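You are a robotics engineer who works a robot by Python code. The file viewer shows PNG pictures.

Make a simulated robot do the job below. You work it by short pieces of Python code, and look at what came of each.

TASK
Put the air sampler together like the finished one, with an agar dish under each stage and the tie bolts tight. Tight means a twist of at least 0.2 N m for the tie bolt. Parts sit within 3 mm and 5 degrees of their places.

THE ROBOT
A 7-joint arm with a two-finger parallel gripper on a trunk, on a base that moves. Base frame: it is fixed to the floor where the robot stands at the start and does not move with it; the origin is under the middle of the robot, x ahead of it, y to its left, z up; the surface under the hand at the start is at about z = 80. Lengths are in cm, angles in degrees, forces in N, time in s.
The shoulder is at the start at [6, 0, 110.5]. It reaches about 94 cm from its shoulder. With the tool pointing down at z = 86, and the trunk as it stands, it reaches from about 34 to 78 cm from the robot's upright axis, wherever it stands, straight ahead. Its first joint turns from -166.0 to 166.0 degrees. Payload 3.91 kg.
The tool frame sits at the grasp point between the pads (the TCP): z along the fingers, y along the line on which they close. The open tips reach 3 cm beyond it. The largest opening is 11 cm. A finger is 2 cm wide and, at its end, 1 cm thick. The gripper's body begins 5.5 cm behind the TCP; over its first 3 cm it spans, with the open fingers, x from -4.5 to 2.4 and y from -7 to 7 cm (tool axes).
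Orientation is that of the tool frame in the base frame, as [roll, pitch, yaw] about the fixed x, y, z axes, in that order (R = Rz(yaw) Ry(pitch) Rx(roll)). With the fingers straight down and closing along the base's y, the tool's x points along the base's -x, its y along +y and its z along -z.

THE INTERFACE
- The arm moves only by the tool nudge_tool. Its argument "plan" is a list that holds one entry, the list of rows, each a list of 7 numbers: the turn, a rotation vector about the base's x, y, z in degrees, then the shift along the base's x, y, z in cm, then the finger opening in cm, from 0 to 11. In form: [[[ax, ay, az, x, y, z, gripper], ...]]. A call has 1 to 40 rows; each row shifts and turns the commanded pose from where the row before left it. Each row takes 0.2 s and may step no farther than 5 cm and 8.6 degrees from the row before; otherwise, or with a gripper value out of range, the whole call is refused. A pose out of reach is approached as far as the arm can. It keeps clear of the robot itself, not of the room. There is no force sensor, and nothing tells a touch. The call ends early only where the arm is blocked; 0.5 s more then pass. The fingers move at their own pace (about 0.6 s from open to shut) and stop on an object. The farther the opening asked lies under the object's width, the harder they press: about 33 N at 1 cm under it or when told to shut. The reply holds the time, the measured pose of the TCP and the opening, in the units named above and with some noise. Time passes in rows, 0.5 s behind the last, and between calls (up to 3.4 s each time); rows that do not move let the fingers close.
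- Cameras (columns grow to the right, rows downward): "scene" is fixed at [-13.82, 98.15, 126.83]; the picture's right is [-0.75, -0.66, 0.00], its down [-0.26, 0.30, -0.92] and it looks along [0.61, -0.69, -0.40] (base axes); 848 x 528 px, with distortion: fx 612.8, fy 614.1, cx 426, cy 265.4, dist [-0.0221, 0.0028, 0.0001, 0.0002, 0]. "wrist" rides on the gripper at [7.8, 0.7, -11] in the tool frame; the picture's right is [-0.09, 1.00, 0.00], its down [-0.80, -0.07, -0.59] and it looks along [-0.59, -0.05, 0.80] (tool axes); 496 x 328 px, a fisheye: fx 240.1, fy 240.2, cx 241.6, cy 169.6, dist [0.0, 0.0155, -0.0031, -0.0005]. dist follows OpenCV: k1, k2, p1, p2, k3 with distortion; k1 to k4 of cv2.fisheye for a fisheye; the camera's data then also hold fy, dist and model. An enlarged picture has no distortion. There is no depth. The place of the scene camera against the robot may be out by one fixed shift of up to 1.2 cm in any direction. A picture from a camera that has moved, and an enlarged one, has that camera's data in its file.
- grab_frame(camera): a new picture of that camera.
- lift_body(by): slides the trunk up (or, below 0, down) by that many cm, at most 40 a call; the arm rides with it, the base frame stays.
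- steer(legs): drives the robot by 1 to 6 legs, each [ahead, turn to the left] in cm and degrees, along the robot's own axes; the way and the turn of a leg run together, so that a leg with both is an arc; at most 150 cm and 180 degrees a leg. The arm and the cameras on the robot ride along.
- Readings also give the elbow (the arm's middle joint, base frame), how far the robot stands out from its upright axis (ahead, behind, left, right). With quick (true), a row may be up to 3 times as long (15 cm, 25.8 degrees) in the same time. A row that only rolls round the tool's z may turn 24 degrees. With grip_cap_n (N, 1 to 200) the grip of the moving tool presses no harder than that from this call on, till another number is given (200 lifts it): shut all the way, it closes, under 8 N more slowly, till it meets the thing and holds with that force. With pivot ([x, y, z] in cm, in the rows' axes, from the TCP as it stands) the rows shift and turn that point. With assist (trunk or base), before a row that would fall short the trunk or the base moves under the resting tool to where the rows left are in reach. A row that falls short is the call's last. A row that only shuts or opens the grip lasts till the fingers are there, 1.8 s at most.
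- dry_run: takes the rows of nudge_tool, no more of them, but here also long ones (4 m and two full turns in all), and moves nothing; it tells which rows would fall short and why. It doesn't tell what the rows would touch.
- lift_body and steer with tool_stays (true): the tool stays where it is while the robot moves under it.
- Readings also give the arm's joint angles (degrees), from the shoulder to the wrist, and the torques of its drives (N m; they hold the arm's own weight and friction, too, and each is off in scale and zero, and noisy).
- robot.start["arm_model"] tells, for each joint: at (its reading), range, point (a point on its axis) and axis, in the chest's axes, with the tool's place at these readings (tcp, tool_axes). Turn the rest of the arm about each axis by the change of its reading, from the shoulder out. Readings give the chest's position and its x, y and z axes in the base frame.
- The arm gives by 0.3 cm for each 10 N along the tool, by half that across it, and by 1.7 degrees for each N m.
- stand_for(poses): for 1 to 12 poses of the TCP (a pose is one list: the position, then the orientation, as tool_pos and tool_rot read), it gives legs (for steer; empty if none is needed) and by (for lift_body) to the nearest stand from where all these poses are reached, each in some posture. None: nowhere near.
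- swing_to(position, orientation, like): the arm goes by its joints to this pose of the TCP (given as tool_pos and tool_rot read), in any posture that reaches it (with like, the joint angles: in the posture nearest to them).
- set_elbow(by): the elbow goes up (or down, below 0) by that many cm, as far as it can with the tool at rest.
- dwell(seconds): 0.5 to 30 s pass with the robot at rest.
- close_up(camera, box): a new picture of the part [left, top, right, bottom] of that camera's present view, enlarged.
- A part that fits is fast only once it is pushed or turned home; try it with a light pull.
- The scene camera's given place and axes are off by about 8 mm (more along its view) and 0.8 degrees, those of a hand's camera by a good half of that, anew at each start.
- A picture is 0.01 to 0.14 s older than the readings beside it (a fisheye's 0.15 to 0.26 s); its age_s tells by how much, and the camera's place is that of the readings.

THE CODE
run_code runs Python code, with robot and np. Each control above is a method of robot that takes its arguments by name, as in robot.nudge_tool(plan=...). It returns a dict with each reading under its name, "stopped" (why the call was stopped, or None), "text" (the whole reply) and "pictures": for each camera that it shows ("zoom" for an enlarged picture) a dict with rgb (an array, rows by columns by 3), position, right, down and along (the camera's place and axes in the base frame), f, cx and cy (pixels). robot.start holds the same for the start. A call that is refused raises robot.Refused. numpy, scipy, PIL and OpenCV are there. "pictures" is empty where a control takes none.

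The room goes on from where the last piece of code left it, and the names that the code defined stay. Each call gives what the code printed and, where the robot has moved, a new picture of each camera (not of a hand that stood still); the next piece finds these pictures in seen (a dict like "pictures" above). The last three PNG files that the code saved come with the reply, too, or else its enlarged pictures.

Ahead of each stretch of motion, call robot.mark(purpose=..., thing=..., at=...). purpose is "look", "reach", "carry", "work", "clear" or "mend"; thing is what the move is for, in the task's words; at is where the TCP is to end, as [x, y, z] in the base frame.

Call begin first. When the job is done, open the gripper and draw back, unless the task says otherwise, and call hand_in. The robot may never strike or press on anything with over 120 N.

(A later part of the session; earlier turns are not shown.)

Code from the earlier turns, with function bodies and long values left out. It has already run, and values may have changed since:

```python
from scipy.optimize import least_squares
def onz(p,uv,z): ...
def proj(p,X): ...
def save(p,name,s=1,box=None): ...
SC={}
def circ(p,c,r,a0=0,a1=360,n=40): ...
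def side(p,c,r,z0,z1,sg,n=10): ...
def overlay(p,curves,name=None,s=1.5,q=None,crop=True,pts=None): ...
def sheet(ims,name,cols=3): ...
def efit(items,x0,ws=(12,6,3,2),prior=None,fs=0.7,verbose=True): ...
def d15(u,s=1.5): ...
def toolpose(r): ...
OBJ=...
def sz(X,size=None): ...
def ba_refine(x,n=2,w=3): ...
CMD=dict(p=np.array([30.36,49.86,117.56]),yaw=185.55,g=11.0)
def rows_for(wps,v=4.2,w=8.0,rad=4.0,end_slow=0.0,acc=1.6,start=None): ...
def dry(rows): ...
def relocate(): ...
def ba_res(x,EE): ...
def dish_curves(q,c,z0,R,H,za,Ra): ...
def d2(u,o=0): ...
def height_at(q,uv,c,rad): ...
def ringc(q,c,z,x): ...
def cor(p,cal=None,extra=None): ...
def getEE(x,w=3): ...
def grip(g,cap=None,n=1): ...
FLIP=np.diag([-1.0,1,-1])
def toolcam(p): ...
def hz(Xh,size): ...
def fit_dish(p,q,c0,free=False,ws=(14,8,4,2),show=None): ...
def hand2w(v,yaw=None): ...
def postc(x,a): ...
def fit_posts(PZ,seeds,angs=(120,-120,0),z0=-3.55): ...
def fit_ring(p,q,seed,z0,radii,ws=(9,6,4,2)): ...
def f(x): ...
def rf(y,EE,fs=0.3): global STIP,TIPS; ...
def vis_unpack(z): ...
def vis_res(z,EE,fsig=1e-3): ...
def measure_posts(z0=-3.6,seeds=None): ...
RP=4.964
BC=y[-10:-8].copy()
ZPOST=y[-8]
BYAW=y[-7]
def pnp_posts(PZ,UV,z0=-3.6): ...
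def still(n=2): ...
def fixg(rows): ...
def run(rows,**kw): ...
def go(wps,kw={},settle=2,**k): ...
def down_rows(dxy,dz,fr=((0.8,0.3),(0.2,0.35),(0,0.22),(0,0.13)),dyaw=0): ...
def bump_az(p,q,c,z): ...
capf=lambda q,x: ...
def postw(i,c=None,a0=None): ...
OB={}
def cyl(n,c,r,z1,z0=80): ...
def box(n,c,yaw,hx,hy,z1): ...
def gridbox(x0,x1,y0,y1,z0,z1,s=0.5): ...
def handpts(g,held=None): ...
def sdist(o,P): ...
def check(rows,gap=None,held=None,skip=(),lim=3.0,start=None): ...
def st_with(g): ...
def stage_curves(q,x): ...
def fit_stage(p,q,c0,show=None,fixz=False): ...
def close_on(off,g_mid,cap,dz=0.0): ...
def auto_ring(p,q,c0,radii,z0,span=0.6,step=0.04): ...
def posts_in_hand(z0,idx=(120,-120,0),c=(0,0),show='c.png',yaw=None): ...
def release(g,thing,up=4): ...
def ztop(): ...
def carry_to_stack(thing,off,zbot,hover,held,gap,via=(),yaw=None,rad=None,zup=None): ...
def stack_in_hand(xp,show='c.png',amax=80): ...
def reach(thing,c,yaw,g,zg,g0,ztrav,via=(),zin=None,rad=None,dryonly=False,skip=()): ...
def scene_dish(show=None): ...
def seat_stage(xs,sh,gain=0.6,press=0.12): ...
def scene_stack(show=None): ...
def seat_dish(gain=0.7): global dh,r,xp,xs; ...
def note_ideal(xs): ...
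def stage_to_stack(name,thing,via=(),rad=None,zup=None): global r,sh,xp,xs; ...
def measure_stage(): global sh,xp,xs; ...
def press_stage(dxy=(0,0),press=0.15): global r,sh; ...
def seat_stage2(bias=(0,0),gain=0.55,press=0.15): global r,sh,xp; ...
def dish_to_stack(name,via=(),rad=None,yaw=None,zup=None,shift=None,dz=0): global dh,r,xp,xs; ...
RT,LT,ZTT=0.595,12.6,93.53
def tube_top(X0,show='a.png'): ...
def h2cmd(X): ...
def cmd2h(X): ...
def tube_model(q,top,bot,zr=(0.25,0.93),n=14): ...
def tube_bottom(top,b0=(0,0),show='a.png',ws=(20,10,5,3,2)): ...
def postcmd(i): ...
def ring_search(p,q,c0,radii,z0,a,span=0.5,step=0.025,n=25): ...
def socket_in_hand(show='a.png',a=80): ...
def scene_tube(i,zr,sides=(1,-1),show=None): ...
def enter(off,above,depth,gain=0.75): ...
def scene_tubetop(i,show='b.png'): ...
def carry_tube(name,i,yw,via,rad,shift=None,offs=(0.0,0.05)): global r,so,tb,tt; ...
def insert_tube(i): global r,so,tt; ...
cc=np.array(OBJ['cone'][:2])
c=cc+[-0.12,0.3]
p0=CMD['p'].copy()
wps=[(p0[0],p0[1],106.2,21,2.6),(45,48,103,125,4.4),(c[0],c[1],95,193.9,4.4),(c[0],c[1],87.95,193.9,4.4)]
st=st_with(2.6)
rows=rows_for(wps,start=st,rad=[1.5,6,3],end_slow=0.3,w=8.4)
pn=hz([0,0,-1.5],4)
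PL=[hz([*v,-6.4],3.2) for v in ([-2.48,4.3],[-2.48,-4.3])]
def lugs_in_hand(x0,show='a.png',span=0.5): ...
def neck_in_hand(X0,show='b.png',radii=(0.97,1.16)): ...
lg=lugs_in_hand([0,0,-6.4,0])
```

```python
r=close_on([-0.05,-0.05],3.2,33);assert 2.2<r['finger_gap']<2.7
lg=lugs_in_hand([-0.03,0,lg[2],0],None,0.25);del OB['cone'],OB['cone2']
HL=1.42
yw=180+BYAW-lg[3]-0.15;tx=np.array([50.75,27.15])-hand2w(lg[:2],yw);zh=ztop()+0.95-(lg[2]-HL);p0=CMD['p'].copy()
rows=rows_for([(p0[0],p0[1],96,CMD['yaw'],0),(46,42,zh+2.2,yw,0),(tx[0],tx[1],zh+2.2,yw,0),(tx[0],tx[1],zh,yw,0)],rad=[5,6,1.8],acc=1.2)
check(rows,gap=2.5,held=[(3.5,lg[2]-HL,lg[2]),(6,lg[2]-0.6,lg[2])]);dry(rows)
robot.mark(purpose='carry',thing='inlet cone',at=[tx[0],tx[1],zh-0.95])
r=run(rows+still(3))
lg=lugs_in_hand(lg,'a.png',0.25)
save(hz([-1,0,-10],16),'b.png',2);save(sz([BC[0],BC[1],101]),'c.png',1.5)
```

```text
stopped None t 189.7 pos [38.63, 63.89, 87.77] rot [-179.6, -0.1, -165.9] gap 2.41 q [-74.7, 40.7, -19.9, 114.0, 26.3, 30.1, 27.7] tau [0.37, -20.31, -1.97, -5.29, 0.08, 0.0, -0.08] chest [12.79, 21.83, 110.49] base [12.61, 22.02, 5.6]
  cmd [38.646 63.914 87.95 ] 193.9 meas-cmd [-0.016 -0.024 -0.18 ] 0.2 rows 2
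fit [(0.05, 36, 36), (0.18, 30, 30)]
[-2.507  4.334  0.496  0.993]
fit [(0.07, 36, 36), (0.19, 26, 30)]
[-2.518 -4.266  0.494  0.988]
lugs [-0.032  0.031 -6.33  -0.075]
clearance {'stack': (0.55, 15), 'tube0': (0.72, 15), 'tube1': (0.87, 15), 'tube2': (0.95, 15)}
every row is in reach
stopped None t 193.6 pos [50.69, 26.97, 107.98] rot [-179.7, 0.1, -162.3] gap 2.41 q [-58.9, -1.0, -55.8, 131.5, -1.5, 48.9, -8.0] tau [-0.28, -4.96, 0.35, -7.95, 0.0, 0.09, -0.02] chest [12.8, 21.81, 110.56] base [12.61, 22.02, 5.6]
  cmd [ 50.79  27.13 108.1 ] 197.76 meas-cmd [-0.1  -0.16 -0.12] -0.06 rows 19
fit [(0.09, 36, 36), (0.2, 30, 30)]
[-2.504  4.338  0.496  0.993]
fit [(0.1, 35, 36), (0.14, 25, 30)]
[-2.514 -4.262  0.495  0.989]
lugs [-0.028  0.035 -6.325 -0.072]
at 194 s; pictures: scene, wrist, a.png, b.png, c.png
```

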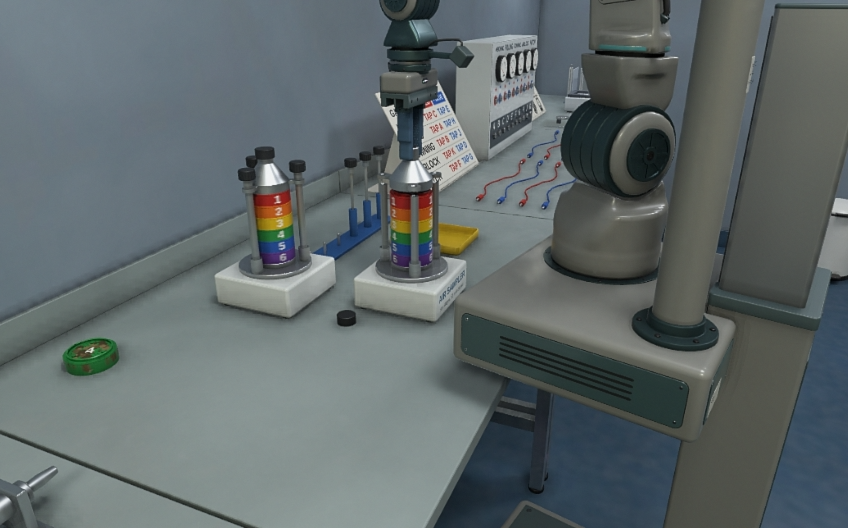

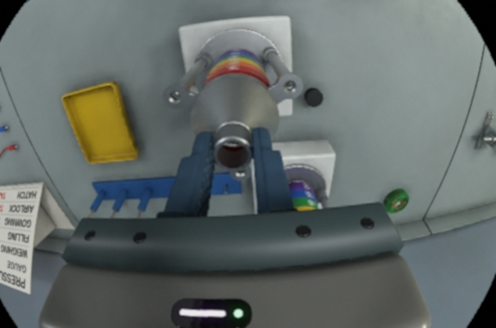

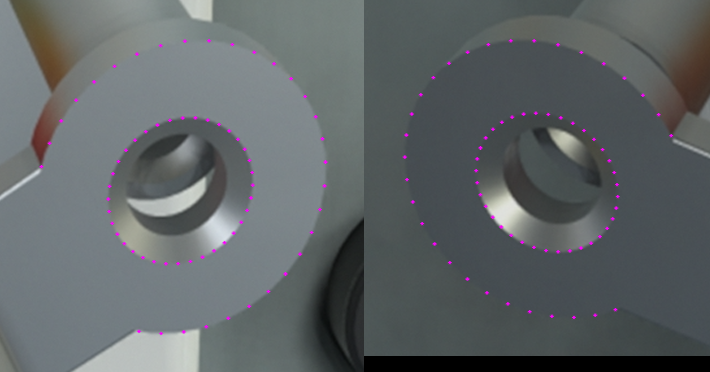

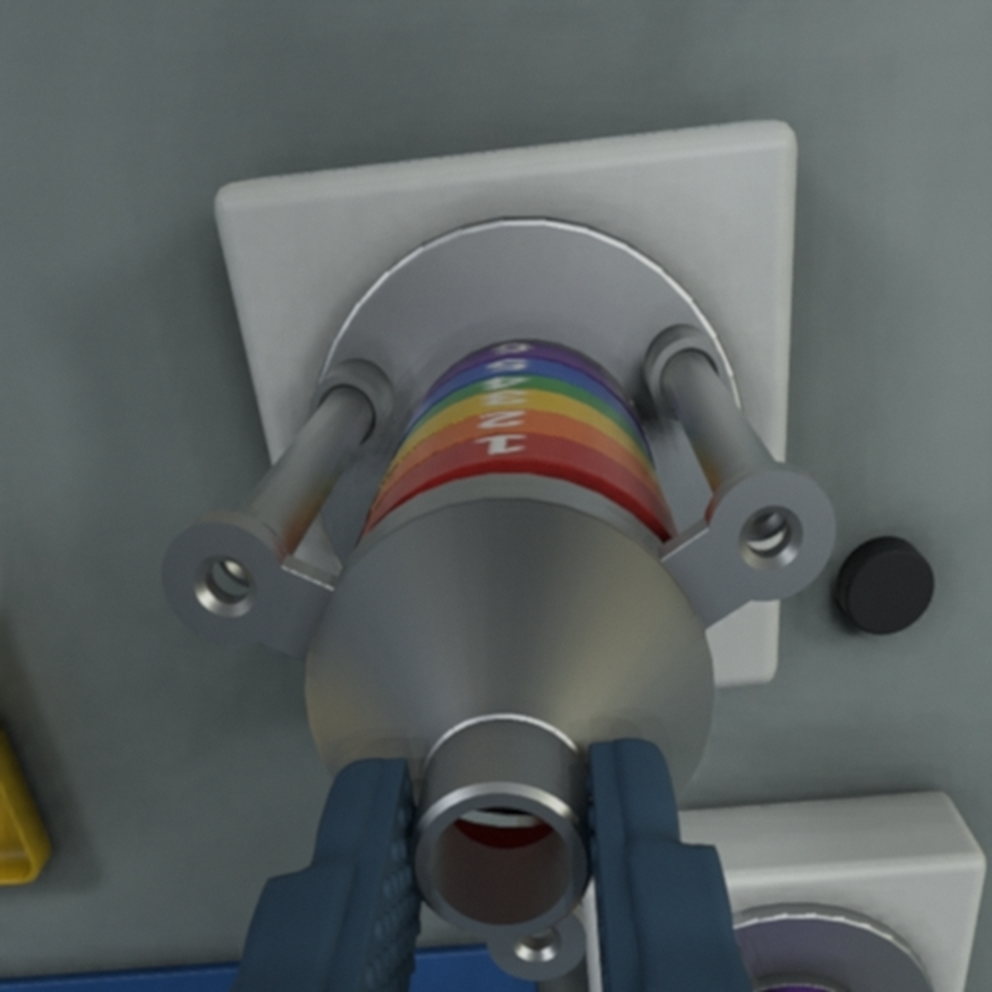

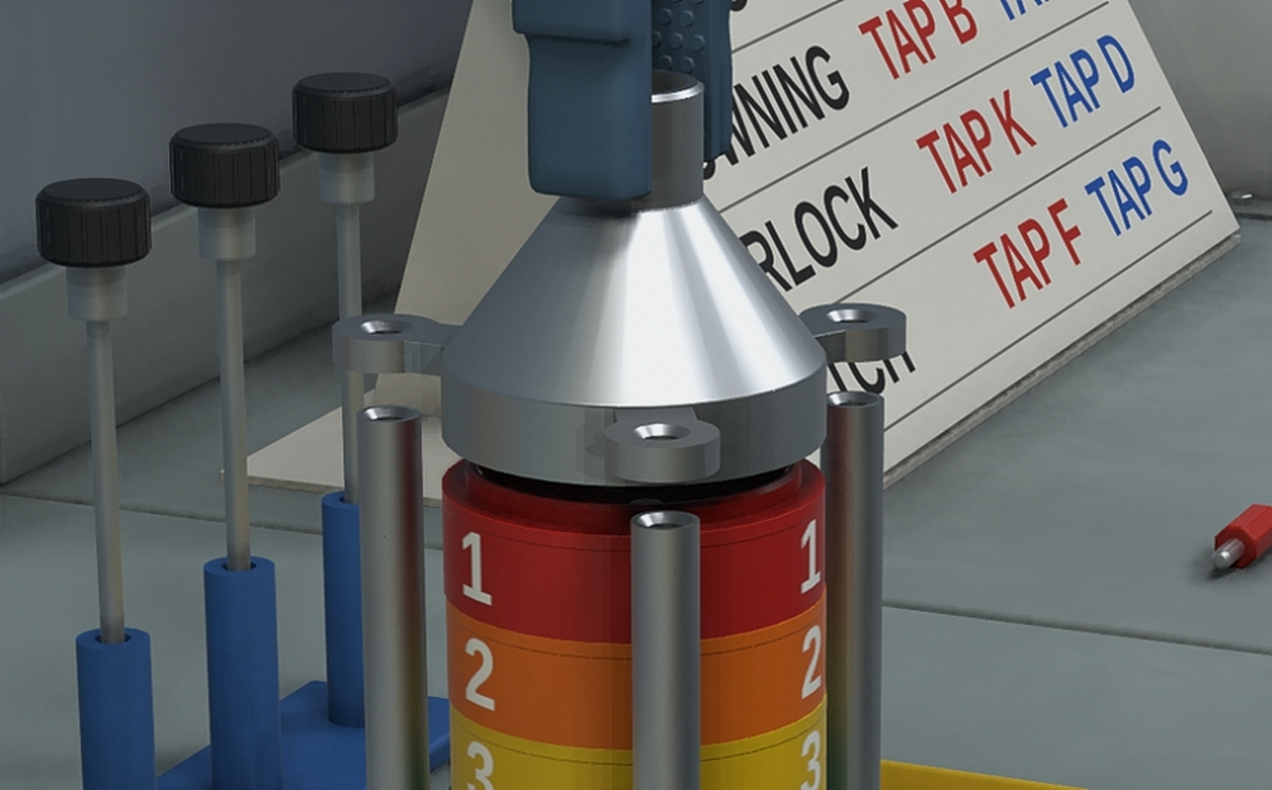

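```python
def tubes_in_hand(zt,show='a.png'):
    "tops of the two near tubes in hand axes, from their side lines and sockets"
    out=[];ims=[];Rw=toolpose(r)[1]@FLIP;up=Rw.T@np.array([0,0,1.0])
    for a in (120,-120):
        X=postc([0,0,zt,0],a);p=hz(X-[0,0,4],7);q=toolcam(p)
        f=lambda x:tube_model(q,[x[0],x[1],zt],np.array([x[0],x[1],zt])-LT*up,(0.1,0.8),22)
        Xp=X-up*(100.1-ZPOST);pp=hz(Xp,3);qp=toolcam(pp)
        g=lambda x:circ(qp,np.array([x[0],x[1],zt])-up*(100.1-ZPOST),0.925,-100,100,24)
        c=ring_search(pp,qp,Xp,[0.925,0.725],Xp[2],95);c=np.array(c)+X[:2]-Xp[:2]
        x=efit([(p,lambda x,j=j:(q,)+f(x)[j],'rgb') for j in (0,1)]+[(pp,lambda x:(qp,)+g(x),'rgb')],c,ws=(5,3,2));out.append(x)
        ims+=[overlay(p,f(x),q=q),overlay(pp,[g(x)],q=qp)]
    if show: sheet(ims,show,4)
    out=np.array(out);dv=out[0]-out[1];yaw=np.degrees(np.arctan2(-dv[0],dv[1]));c=out.mean(0)+RP/2*np.array([np.cos(np.radians(yaw)),np.sin(np.radians(yaw))])
    print('tubes',out,'centre',c,'yaw',yaw,'span',np.linalg.norm(dv));return c,yaw
zt=100.1-(CMD['p'][2]+r['tool_pos'][2])/2
tc,tyaw=tubes_in_hand(zt)
xs=stack_in_hand([tc[0],tc[1],ZPOST-(CMD['p'][2]+r['tool_pos'][2])/2],'c.png',68);print('cone',lg)
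```

```text
fit [(0.27, 16, 22), (0.29, 18, 22), (0.23, 16, 24)]
fit [(0.15, 20, 22), (0.09, 21, 22), (0.55, 18, 24)]
tubes [[-2.598  4.411]
 [-2.545 -4.168]] centre [-0.089  0.137] yaw 0.3549136463493569 span 8.57897175292483
fit [(1.35, 10, 24), (1.24, 6, 12)]
stack [ 0.011  0.031 -8.641]
cone [-0.028  0.035 -6.325 -0.072]
at 194 s; pictures: a.png, c.png
```

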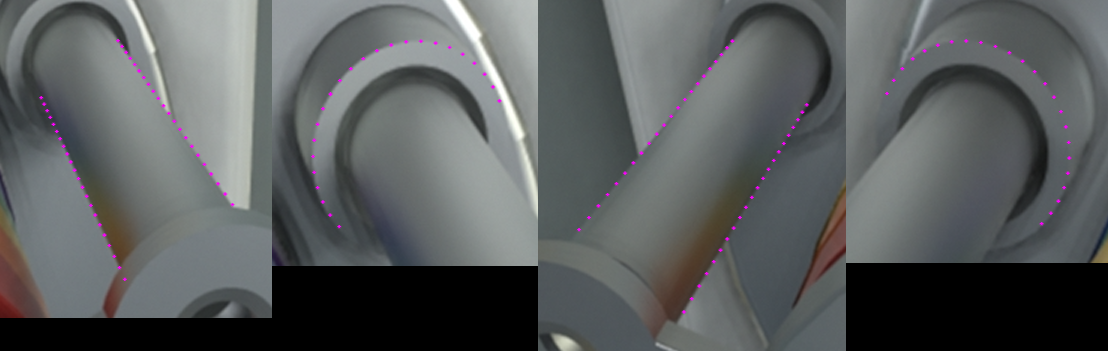

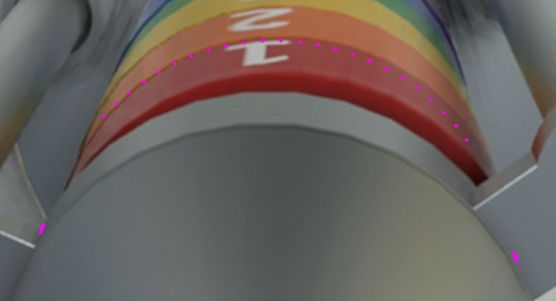

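```python
dxy=hand2w([-0.04,0.1])*0.7
r=run(down_rows(dxy,-0.9-0.17,((0.9,0.2),(0.1,0.3),(0,0.3),(0,0.2)),dyaw=0.15)+still(2))
lg=lugs_in_hand(lg,'a.png',0.25)
zt=100.1-(CMD['p'][2]+0.15+r['tool_pos'][2])/2
tc,tyaw=tubes_in_hand(zt,None)
save(sz([BC[0],BC[1],101]),'c.png',1.5)
```

```text
stopped None t 194.9 pos [50.72, 27.04, 107.11] rot [-179.7, 0.1, -161.8] gap 2.41 q [-58.5, 0.7, -56.0, 132.2, 0.4, 47.3, -10.3] tau [-0.23, -5.09, 0.25, -6.16, 0.07, 0.17, 0.0] chest [12.79, 21.8, 110.57] base [12.61, 22.02, 5.6]
  cmd [ 50.742  27.188 107.03 ] 197.91 meas-cmd [-0.022 -0.148  0.08 ] 0.29 rows 6
fit [(0.08, 36, 36), (0.16, 28, 30)]
[-2.513  4.337  0.496  0.993]
fit [(0.07, 36, 36), (0.21, 28, 30)]
[-2.525 -4.264  0.494  0.989]
lugs [-0.039  0.034 -6.318 -0.076]
fit [(0.15, 16, 22), (0.38, 15, 22), (0.59, 15, 24)]
fit [(0.26, 18, 22), (0.3, 20, 22), (0.26, 17, 24)]
tubes [[-2.55   4.33 ]
 [-2.576 -4.254]] centre [-0.081  0.031] yaw -0.1675946648230888 span 8.584742001399091
at 195 s; pictures: scene, wrist, a.png, c.png
```

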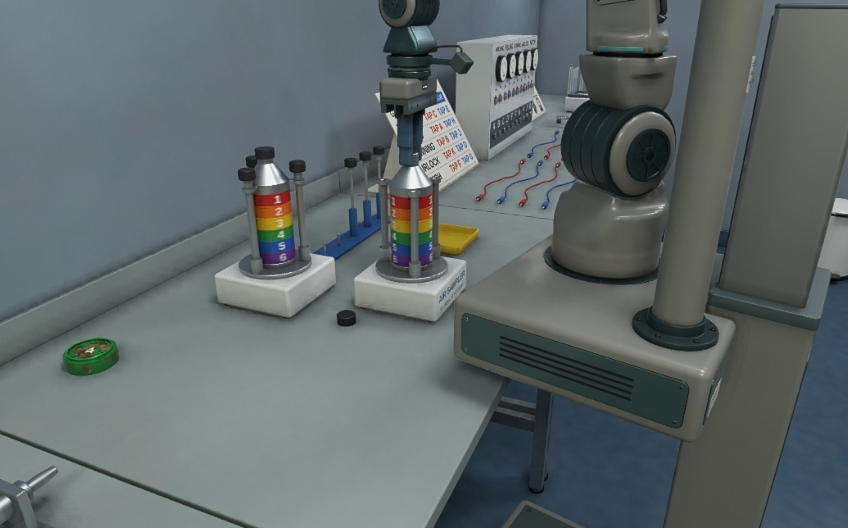

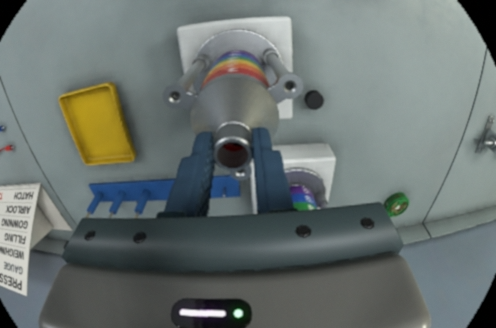

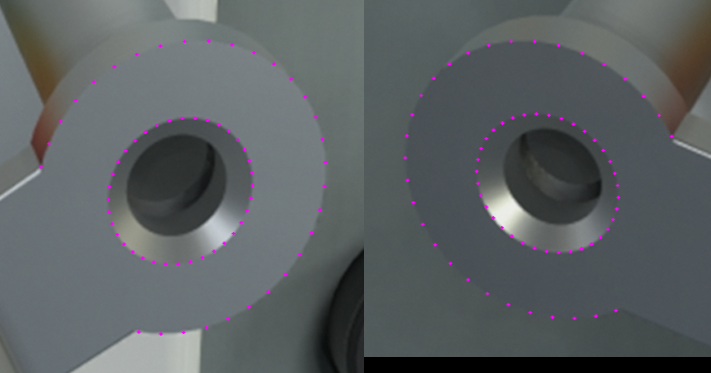

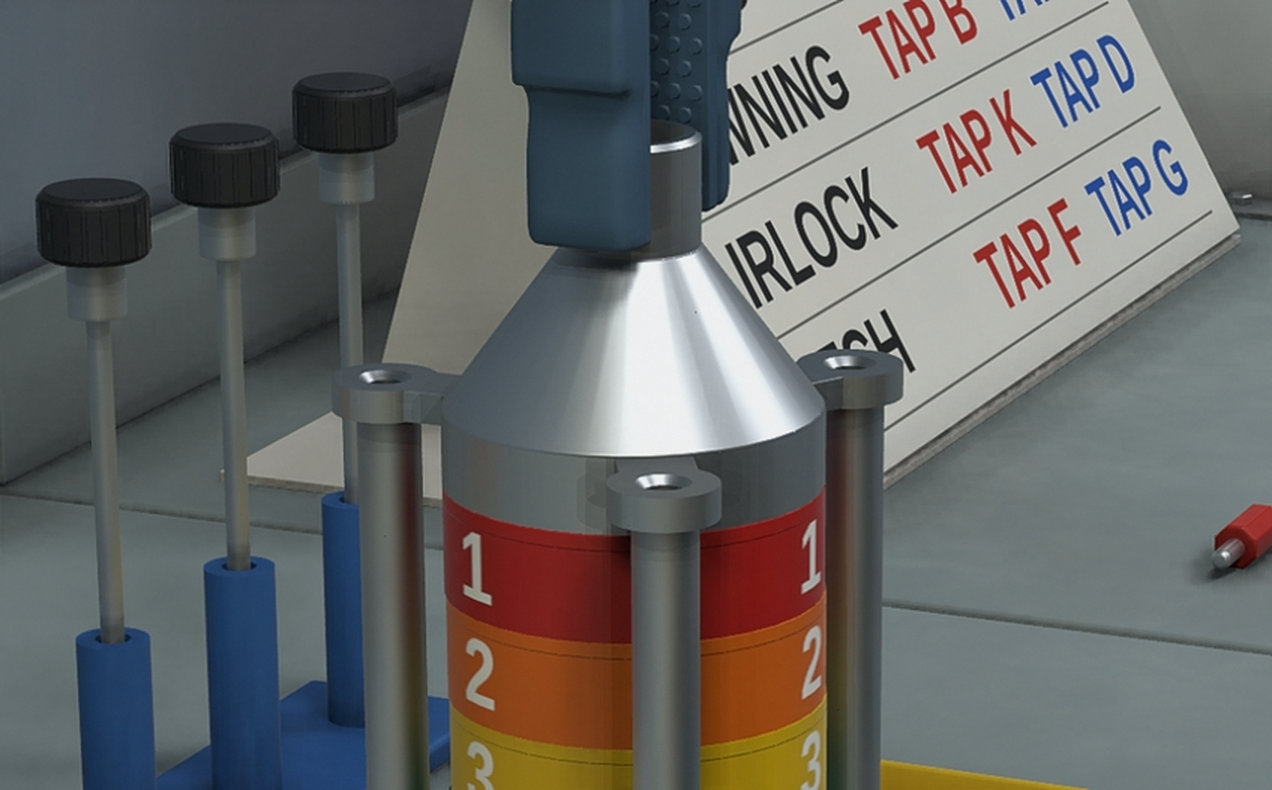

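```python
sheet([SC['boltsT']['rgb'],SC['boltsB']['rgb'],SC['finT']['rgb'],SC['cap']['rgb']],'a.png',cols=2)
S=robot.grab_frame(camera='scene')['pictures']['scene'];save(S,'b.png',1.5)
print(r['text'])
```

```text
time: 194.9
tool_pos: [50.72, 27.04, 107.11]
tool_rot: [-179.7, 0.1, -161.8]
finger_gap: 2.41
joint angles: [-58.5, 0.7, -56.0, 132.2, 0.4, 47.3, -10.3]
joint torques: [-0.23, -5.09, 0.25, -6.16, 0.07, 0.17, 0.0]
elbow: [22.76, 23.62, 148.31]
joints allow a turn about the tool's z of: [260.0, -160.0]
trunk travel left (down, up): [-55.0, 6.0]
robot x, y, heading: [12.61, 22.02, 5.6]
stands out: [43.1, 25.0, 25.8, 25.8]
chest position: [12.79, 21.8, 110.57]
chest axes: [[0.9952, 0.0974, 0.0], [-0.0974, 0.9952, 0.0], [0.0, 0.0, 1.0]]
at 195 s; pictures: a.png, b.png
```

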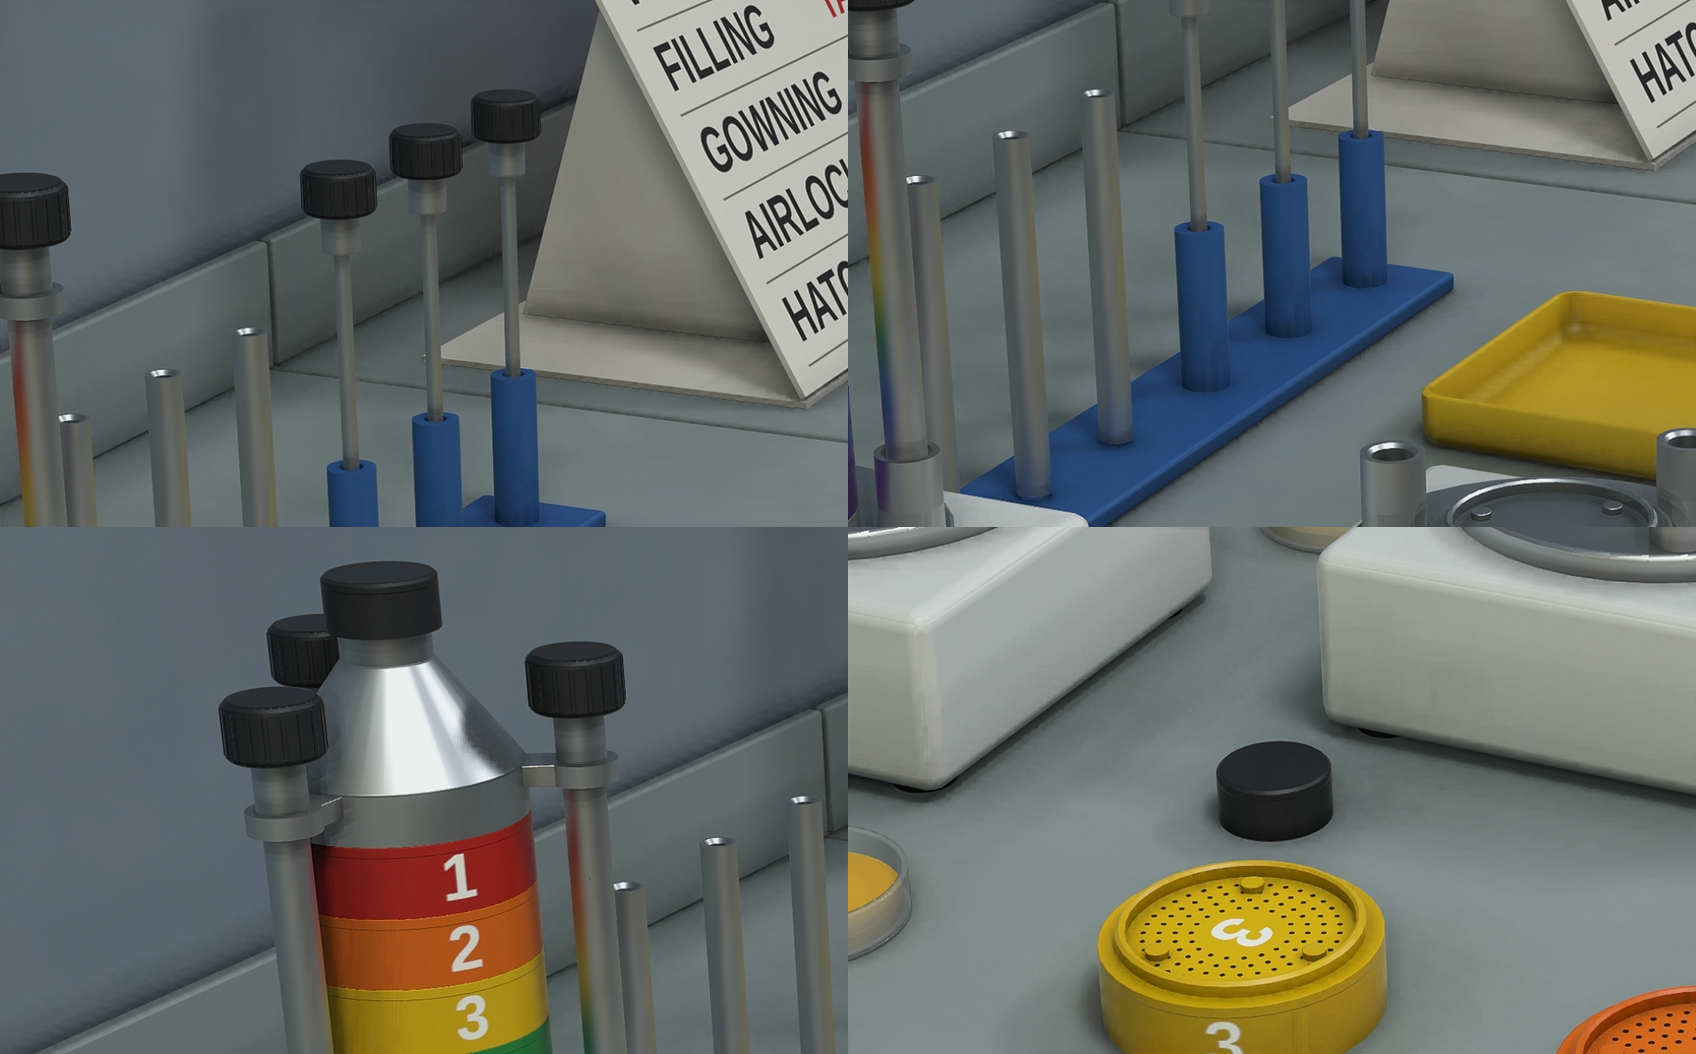

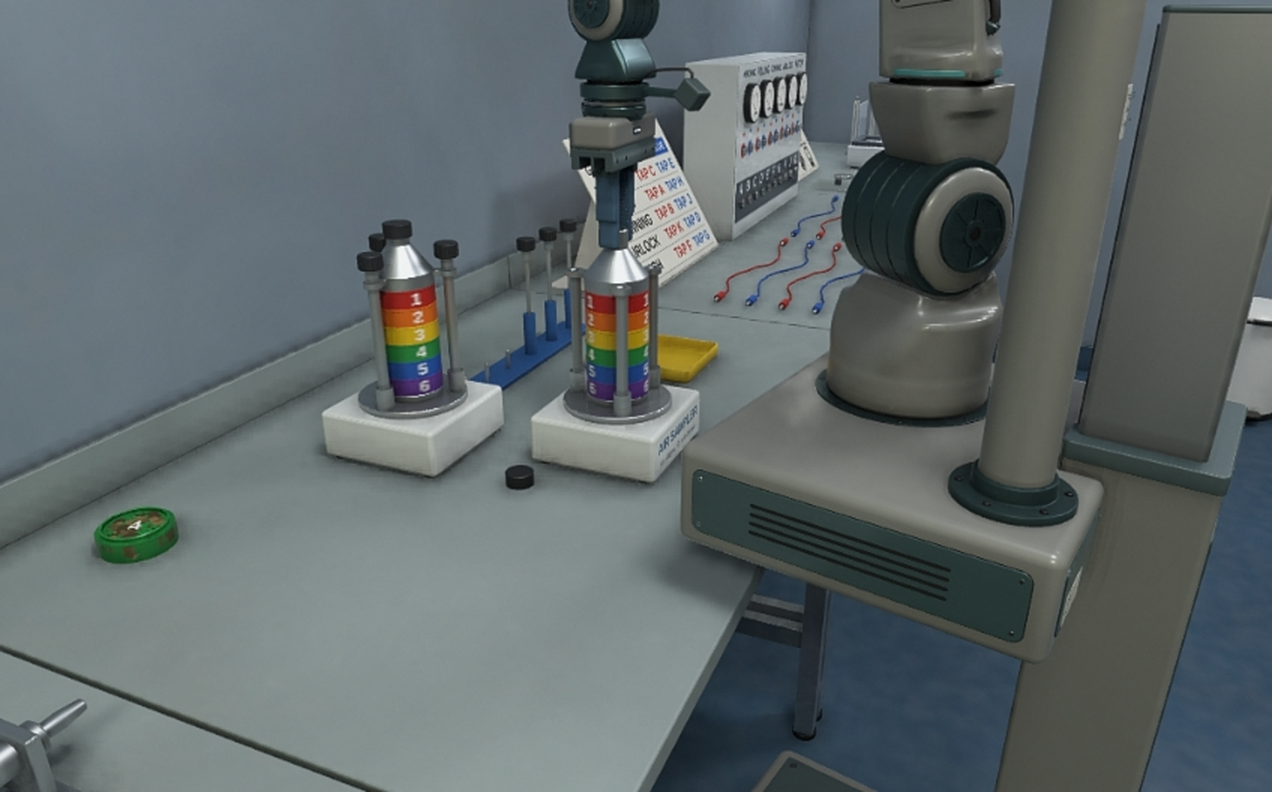

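```python
print([j['range'] for j in robot.start['arm_model']['joints']] if 'joints' in robot.start['arm_model'] else robot.start['arm_model'])
for k,z in enumerate(np.arange(100.85,103.9,0.25)): cyl('cone%d'%k,BC,3.47-(z-100.85)*2.23/3.0,z)
cyl('neck',BC,1.24,105.8)
for i in range(3): cyl('lug%d'%i,postw(i),1.0,100.85)
B={n:np.array(OB[n][1])+[0.15,0.22] for n in ('b1','b2','b3')}
st=st_with(4.4)
rows=rows_for([(50.742,27.188,112.0,CMD['yaw'],4.4),(B['b1'][0],B['b1'][1],107,268,5.0),(B['b1'][0],B['b1'][1],99.8,268,5.0)],start=st,rad=[2.2,4],end_slow=0.5)
check(rows,start=st);print(len(rows));dry(rows)
```

```text
{'at': [-44.11, -0.95, 1.35, 114.52, 0.02, 66.42, 45.46], 'range': [[-164.0, 164.0], [-84.0, 118.0], [-147.0, 147.0], [2.0, 147.0], [-164.0, 164.0], [-115.0, 115.0], [-172.0, 172.0]], 'point': [[6.0, -0.01, -15.99], [6.0, -0.02, 0.01], [5.86, -0.15, 11.4], [8.2, 2.24, 38.06], [16.46, 10.63, 37.05], [31.76, 26.18, 27.54], [31.76, 26.18, 20.54]], 'axis': [[0.0, 0.0001, -1.0], [-0.6961, 0.7179, 0.0001], [-0.0119, -0.0116, 0.9999], [-0.7128, 0.7014, -0.0003], [0.6429, 0.6533, -0.3998], [-0.7127, 0.7015, 0.0001], [0.0001, 0.0002, -1.0]], 'slides': [False, False, False, False, False, False, False], 'tcp': [31.76, 26.18, 7.04], 'tool_axes': [[-1.0, 0.0, -0.0001], [0.0, 1.0, 0.0002], [0.0001, 0.0002, -1.0]]}
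clearance {'neck': (0.77, 0), 'cone12': (0.9, 0), 'cone11': (0.92, 0), 'b1': (1.02, 14), 'cone10': (1.04, 0), 'cone9': (1.23, 0), 'cone8': (1.46, 0), 'cone7': (1.71, 0), 'cone6': (1.96, 0), 'cone5': (2.21, 0), 'cone4': (2.46, 0), 'cone3': (2.71, 0), 'cone2': (2.96, 0)}
15
every row is in reach
at 195 s; pictures: scene, wrist
```

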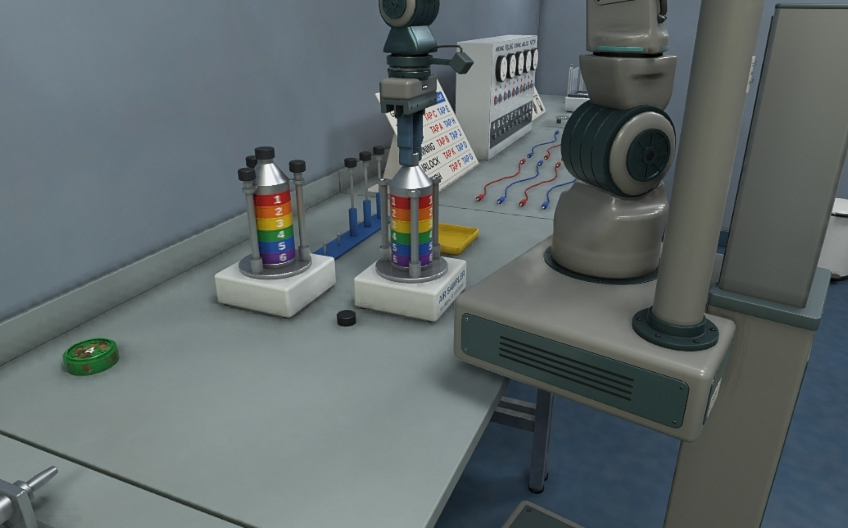

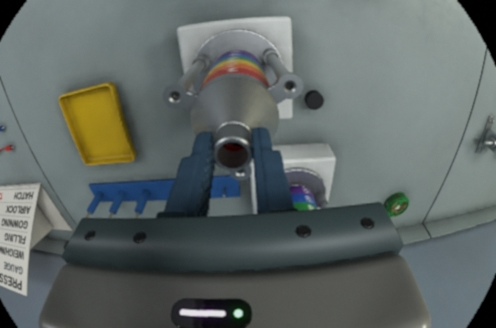

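```python
release(4.4,'inlet cone',5)
robot.mark(purpose='reach',thing='tie bolt',at=[B['b1'][0],B['b1'][1],99.8])
run(rows+still(2))
p=hz([0,0,-2],6);save(p,'a.png');save(sz([80.05,13.25,97]),'b.png');save(sz([BC[0],BC[1],101]),'c.png')
```

```text
stopped None t 195.6 pos [50.69, 27.0, 106.97] rot [-179.7, 0.0, -161.8] gap 4.43 q [-58.4, 0.9, -56.0, 132.4, 0.6, 47.0, -10.6] tau [-0.28, -5.45, -0.04, -7.07, -0.03, -0.01, -0.01] chest [12.78, 21.79, 110.56] base [12.61, 22.02, 5.6]
  cmd [ 50.742  27.188 107.03 ] 197.91 meas-cmd [-0.052 -0.188 -0.06 ] 0.29 rows 1
stopped None t 199.2 pos [80.07, 13.29, 99.83] rot [-179.9, -0.1, -92.0] gap 4.94 q [-5.1, 50.0, -33.8, 74.1, 28.1, 64.0, -113.7] tau [0.11, -23.54, -3.86, -7.42, 0.01, 0.01, -0.05] chest [12.59, 21.91, 110.45] base [12.61, 22.02, 5.6]
  cmd [80.2  13.47 99.8 ] 268.0 meas-cmd [-0.13 -0.18  0.03] 0.0 rows 17
at 199 s; pictures: scene, wrist, a.png, b.png, c.png
```

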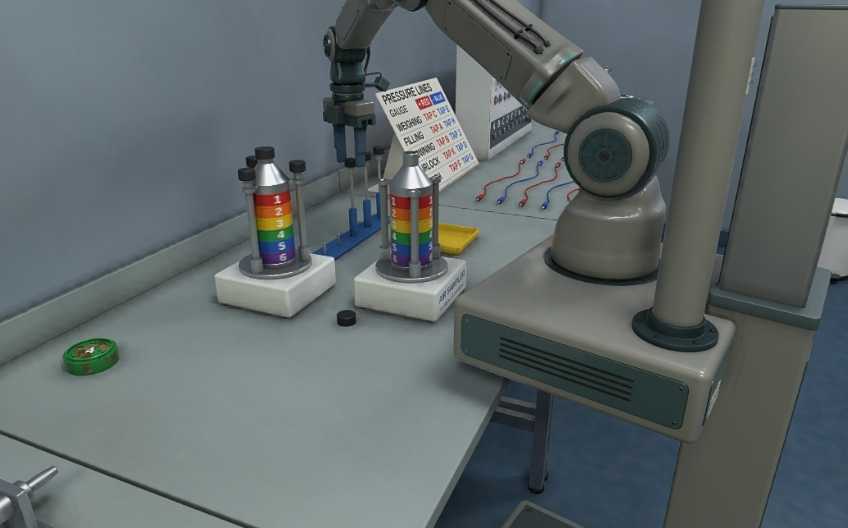

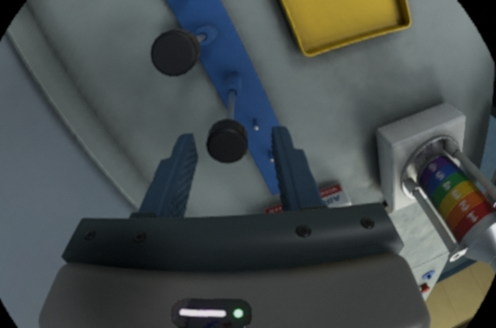

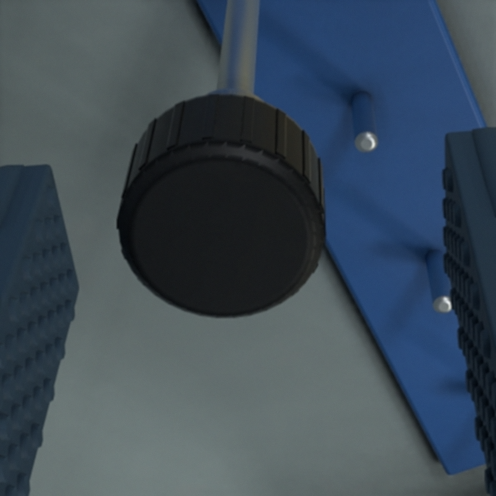

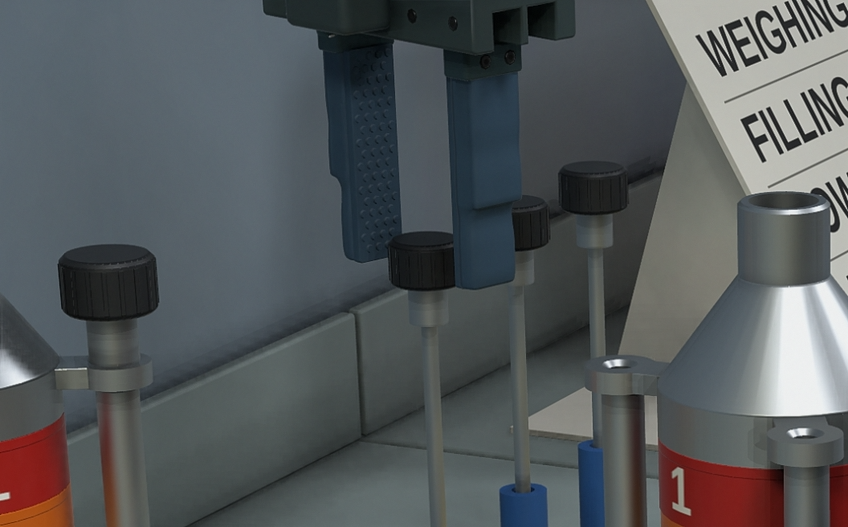

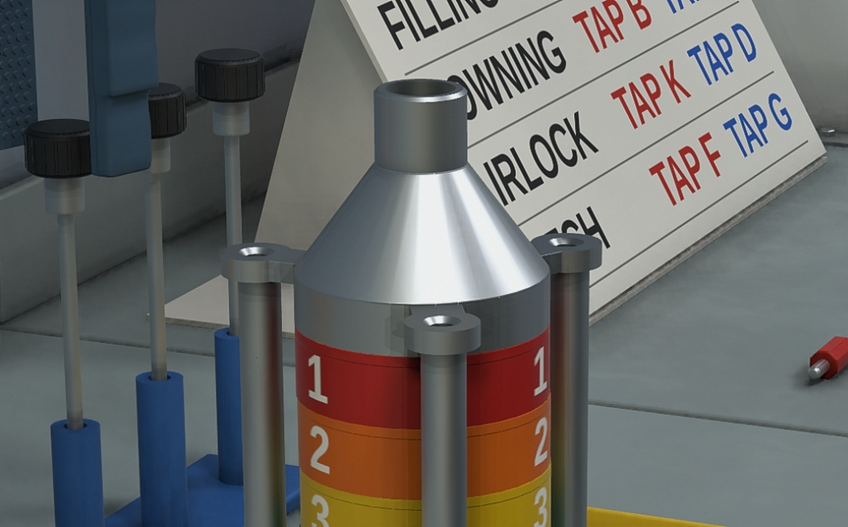

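```python
def knob_fn(q,x,R):
    return [circ(q,[x[0],x[1],x[2]-0.17],R,95,265,36),circ(q,[x[0],x[1],x[2]-1.4],R,-62,62,26)]
def knob_in_hand(z0=-1.95,R=1.35,x0=(0,0),show='a.png',far=(95,265),p=None,zs_=0.1,fitR=True,ws=(16,8,4,2)):
    p=p or hz([x0[0],x0[1],z0-0.3],5);q=toolcam(p)
    f=lambda x:[circ(q,[x[0],x[1],x[2]-0.17],x[3],far[0],far[1],36),circ(q,[x[0],x[1],x[2]-1.4],x[3],-60,60,26)]
    x=efit([(p,lambda x,j=j:(q,)+f(x)[j],'rgb') for j in (0,1)],[x0[0],x0[1],z0,R],ws=ws,prior=lambda x:[(x[2]-z0)/zs_*3,(x[3]-R)/(0.05 if fitR else 0.005)])
    print('knob',x)
    if show: overlay(p,f(x),show,q=q)
    return x
q=toolcam(p);c=onz(q,[220,231],-2.05)[0];print(c)
k=knob_in_hand(x0=c[:2])
k2=knob_in_hand(x0=c[:2],zs_=10,fitR=False,show=None)
p2=hz([0,0.2,-10],8);save(p2,'b.png',1.5)
# scene: knob top against the finger tips
ps=sz([80.05,13.25,97.5]);qs=cor(ps)
Rm=toolpose(r)[1]@FLIP;T=np.array(r['tool_pos']);g=r['finger_gap']/2
cs=[]
for s in (1,-1):
    cs.append(np.array([[x,s*y,-3] for x in np.linspace(-1,1,9) for y in (g,g+1)])@Rm.T+T)
K=Rm@k[:3]+T;print(K)
cs+= [circ(qs,K-[0,0,0.17],k[3],0,350,36),circ(qs,K-[0,0,1.4],k[3],-90,90,18)]
overlay(ps,cs,'c.png',s=3)
```

```text
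[-0.33  -0.352 -2.05 ]
fit [(0.33, 31, 36), (0.46, 21, 26)]
knob [-0.265 -0.344 -1.95   1.302]
fit [(0.38, 30, 36), (0.45, 18, 26)]
knob [-0.037 -0.391 -2.349  1.349]
[80.408 13.009 97.881]
at 199 s; pictures: a.png, b.png, c.png
```

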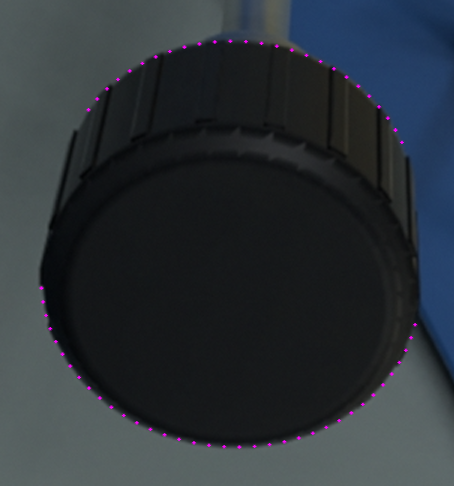

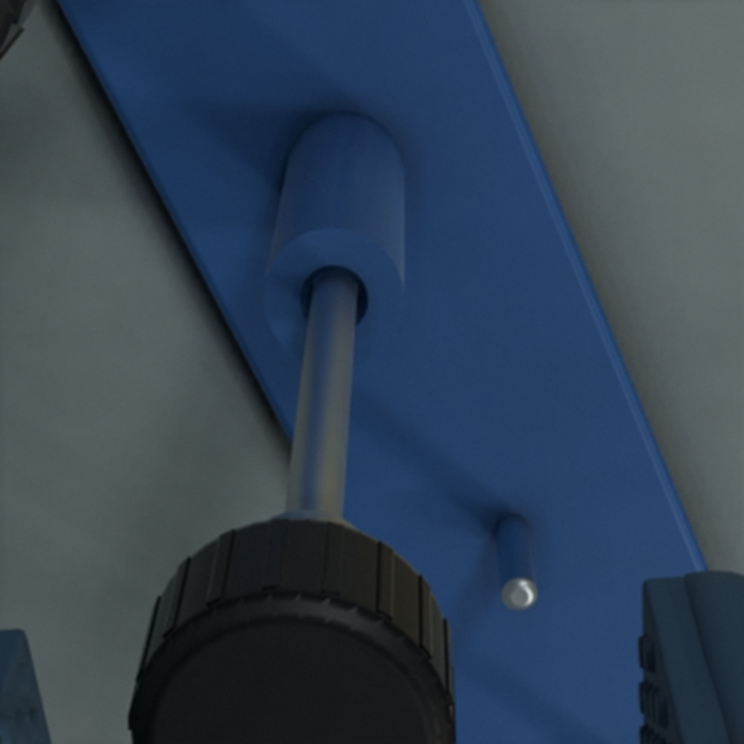

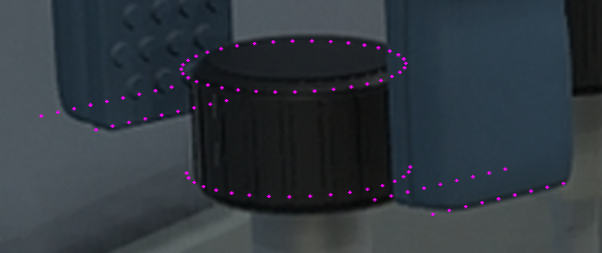

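```python
q2=toolcam(p2)
c=onz(q2,d15([335,297]),-12.93)[0];print(c)
f=lambda x:[circ(q2,[x[0],x[1],-12.93],x[2],-100,100,30),circ(q2,[x[0],x[1],-12.93],x[3],-110,110,30)]
h=efit([(p2,lambda x,j=j:(q2,)+f(x)[j],'rgb') for j in (0,1)],[c[0],c[1],0.88,0.42],ws=(5,3,2));print('holder',h)
# shaft: sides between z=-12.5 and -6.5
def shaft_fn(q,top,bot,R,za,zb,n=14):
    o=[]
    for sg in (1,-1):
        z=np.linspace(za,zb,n);t=(z-top[2])/(bot[2]-top[2]);C=np.array(top)+t[:,None]*(np.array(bot)-np.array(top))
        a=(np.array(bot)-top)/np.linalg.norm(np.array(bot)-top);nn=np.cross(a,C-q['position']);nn/=np.linalg.norm(nn,axis=1)[:,None]
        o.append((C+sg*R*nn,np.tile(a,(n,1))))
    return o
f2=lambda x:shaft_fn(q2,np.array([k[0],x[0],-2]),np.array([h[0],x[1],-12.93]),x[2],-7,-12.5)
s=efit([(p2,lambda x,j=j:(q2,)+f2(x)[j],'rgb') for j in (0,1)],[k[1],h[1],0.28],ws=(6,3,2));print('shaft',s)
overlay(p2,f(h)+f2(s),'a.png',q=q2,s=2)
# knob size from the scene: b3
ps=sz([84.02,1.0,97]);qs=cor(ps)
f3=lambda x:[side(qs,[x[0],1.0-(x[0]-84.02)*0.0],x[1],96.6,97.5,1),side(qs,[x[0],1.0],x[1],96.6,97.5,-1),circ(qs,[x[0],1.0,x[2]],x[1]-0.15,130,230,14),circ(qs,[x[0],1.0,x[3]],x[1]-0.1,-50,50,14)]
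x=efit([(ps,lambda x,j=j:(qs,)+f3(x)[j],'rgb') for j in range(4)],[84.02,1.35,97.87,96.35],ws=(8,4,2));print(x)
overlay(ps,f3(x),'b.png',s=4)
```

```text
[ -0.23   -0.318 -12.93 ]
fit [(0.13, 24, 30), (0.04, 30, 30)]
holder [-0.203 -0.342  0.893  0.432]
fit [(0.13, 14, 14), (0.05, 14, 14)]
shaft [-0.348 -0.339  0.291]
fit [(0.53, 9, 10), (0.14, 10, 10), (0.07, 14, 14), (0.15, 14, 14)]
[83.921  1.316 97.919 96.383]
at 199 s; pictures: a.png, b.png
```

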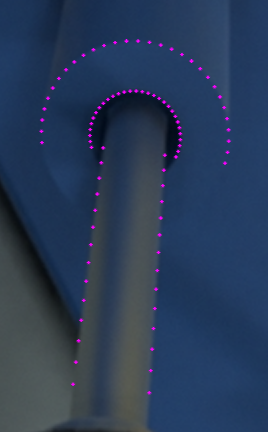

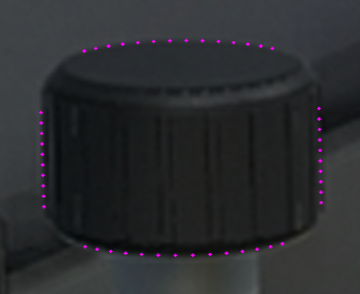

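```python
robot.mark(purpose='reach',thing='tie bolt',at=[80.5,13.25,99.7])
close_on(np.array([-0.21,-0.33]),3.4,25,dz=-0.1)
print(r['finger_gap'])
k=knob_in_hand(z0=-1.9,R=1.3,x0=(0,0),far=(135,225),ws=(8,4,2))
p0=CMD['p'].copy();P1=postcmd(1);print(P1)
rowsC=rows_for([(p0[0],p0[1],112,CMD['yaw'],0),(62,22.8,128.0,300,0),(47.05,30.58,128.0,320,0),(47.05,30.58,122.3,320,0)],rad=[4,7,3],end_slow=0.5)
check(rowsC,gap=2.6,held=[(0.3,-19.6,-3)],skip=('b1',));print(len(rowsC));dry(rowsC);print(np.round(rowsC,1)[:6])
```

```text
stopped None t 200.4 pos [80.41, 13.15, 99.54] rot [180.0, -0.2, -92.0] gap 2.47 q [-4.6, 50.6, -33.6, 72.9, 28.1, 64.5, -113.6] tau [0.02, -23.79, -3.83, -7.27, 0.06, -0.07, -0.05] chest [12.59, 21.92, 110.45] base [12.61, 22.02, 5.6]
  cmd [80.522 13.249 99.7  ] 268.0 meas-cmd [-0.112 -0.099 -0.16 ] 0.0 rows 2
2.47
fit [(0.18, 36, 36), (0.65, 22, 26)]
knob [-0.018  0.011 -1.897  1.313]
[47.07  30.432]
clearance {'lug1': (1.85, 17), 'cone2': (2.19, 17), 'cone3': (2.2, 17), 'cone1': (2.22, 17), 'cone4': (2.26, 17), 'cone0': (2.29, 17), 'cone5': (2.35, 17), 'cone6': (2.49, 17), 'tube1': (2.5, 17), 'neck': (2.59, 13), 'cone7': (2.65, 17), 'cone8': (2.83, 17)}
18
every row is in reach
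[[ 0.   0.   0.   0.   0.   0.8  0. ]
 [ 0.   0.   0.   0.   0.   2.4  0. ]
 [ 0.   0.   0.   0.   0.   3.8  0. ]
 [ 0.   0.   0.7 -0.4  0.2  4.   0. ]
 [ 0.   0.   3.5 -2.   1.   3.3  0. ]
 [ 0.   0.   5.  -2.9  1.5  2.5  0. ]]
at 200 s; pictures: scene, wrist, a.png
```

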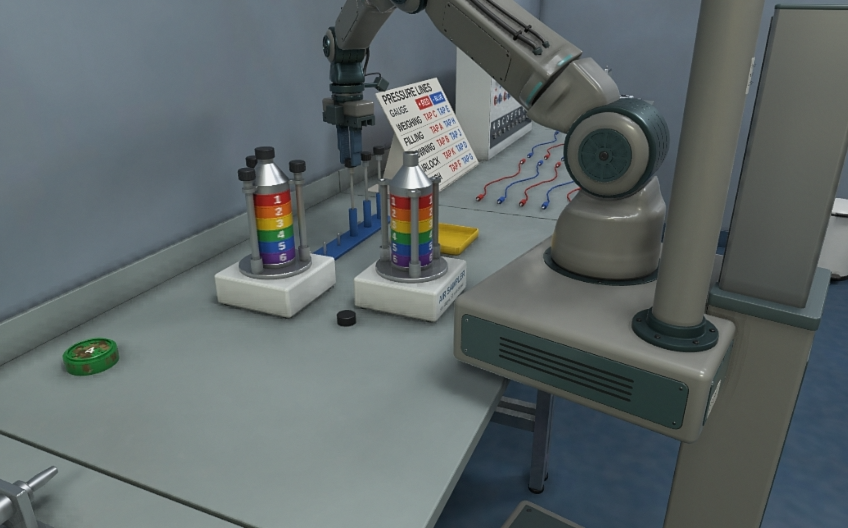

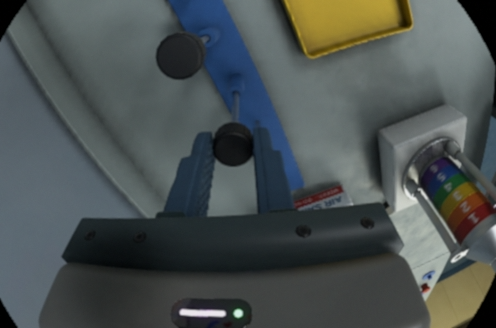

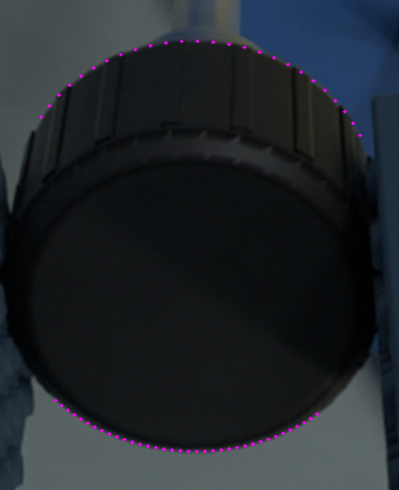

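```python
def lift_then(wps,first=(0.4,0.9,1.4,1.8,2.2,2.8),**k):
    "a gentle straight lift that flows into the carry"
    p0=CMD['p'].copy();h=sum(first);v0=first[-1];acc=k.get('acc',1.6);back=v0*v0/(2*acc)
    st=dict(p=p0+[0,0,h-back],yaw=CMD['yaw'],g=CMD['g'])
    R_=rows_for(wps,start=st,**k);out=[[0,0,0,0,0,float(d),0] for d in first];z=0;i=0
    while z<back: z+=R_[i][5];assert abs(R_[i][3])+abs(R_[i][4])<0.05;i+=1
    rest=[list(a) for a in R_[i:]];ex=z-back
    for a in R_[:i]:
        for j in (2,3,4): rest[0][j]+=a[j]
    if ex>1.5: out.append([0,0,0,0,0,float(ex),0])
    else:
        for a in out[-4:]: a[5]+=ex/4
    return out+rest
rowsC=lift_then([(p0[0],p0[1],116,CMD['yaw'],0),(62,22.8,128.0,300,0),(47.05,30.58,128.0,320,0),(47.05,30.58,122.3,320,0)],rad=[4,7,3],end_slow=0.5)
print(np.round(rowsC,1)[:11]);check(rowsC,gap=2.6,held=[(0.3,-19.6,-3)],skip=('b1',))
robot.mark(purpose='carry',thing='tie bolt',at=[47.05,30.58,122.3])
run(rowsC+still(3))
save(hz([0,0,-20],5),'a.png',1.5);save(sz([*postw(1),102.5]),'b.png',1.5)
```

```text
[[ 0.   0.   0.   0.   0.   0.4  0. ]
 [ 0.   0.   0.   0.   0.   0.9  0. ]
 [ 0.   0.   0.   0.   0.   1.6  0. ]
 [ 0.   0.   0.   0.   0.   2.   0. ]
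 [ 0.   0.   0.   0.   0.   2.4  0. ]
 [ 0.   0.   0.   0.   0.   3.   0. ]
 [ 0.   0.   0.2 -0.1  0.1  3.7  0. ]
 [ 0.   0.   2.9 -1.7  0.9  3.4  0. ]
 [ 0.   0.   5.2 -3.   1.5  2.2  0. ]
 [ 0.   0.   5.3 -3.1  1.6  2.   0. ]
 [ 0.   0.   5.3 -3.1  1.6  2.   0. ]]
clearance {'lug1': (1.85, 20), 'cone2': (2.19, 20), 'cone3': (2.2, 20), 'cone1': (2.22, 20), 'cone4': (2.26, 20), 'cone0': (2.29, 20), 'cone5': (2.35, 20), 'cone6': (2.49, 20), 'tube1': (2.5, 20), 'neck': (2.58, 16), 'cone7': (2.65, 20), 'cone8': (2.83, 20)}
stopped None t 205.3 pos [47.02, 30.39, 122.05] rot [-179.7, -0.1, -40.0] gap 2.47 q [-37.0, -15.2, -21.4, 119.4, -5.7, 74.6, -116.6] tau [-0.23, -4.26, 0.83, -9.08, 0.02, 0.06, -0.02] chest [12.78, 21.85, 110.53] base [12.61, 22.02, 5.6]
  cmd [ 47.05  30.58 122.3 ] 320.0 meas-cmd [-0.03 -0.19 -0.25] 0.0 rows 24
at 205 s; pictures: scene, wrist, a.png, b.png
```

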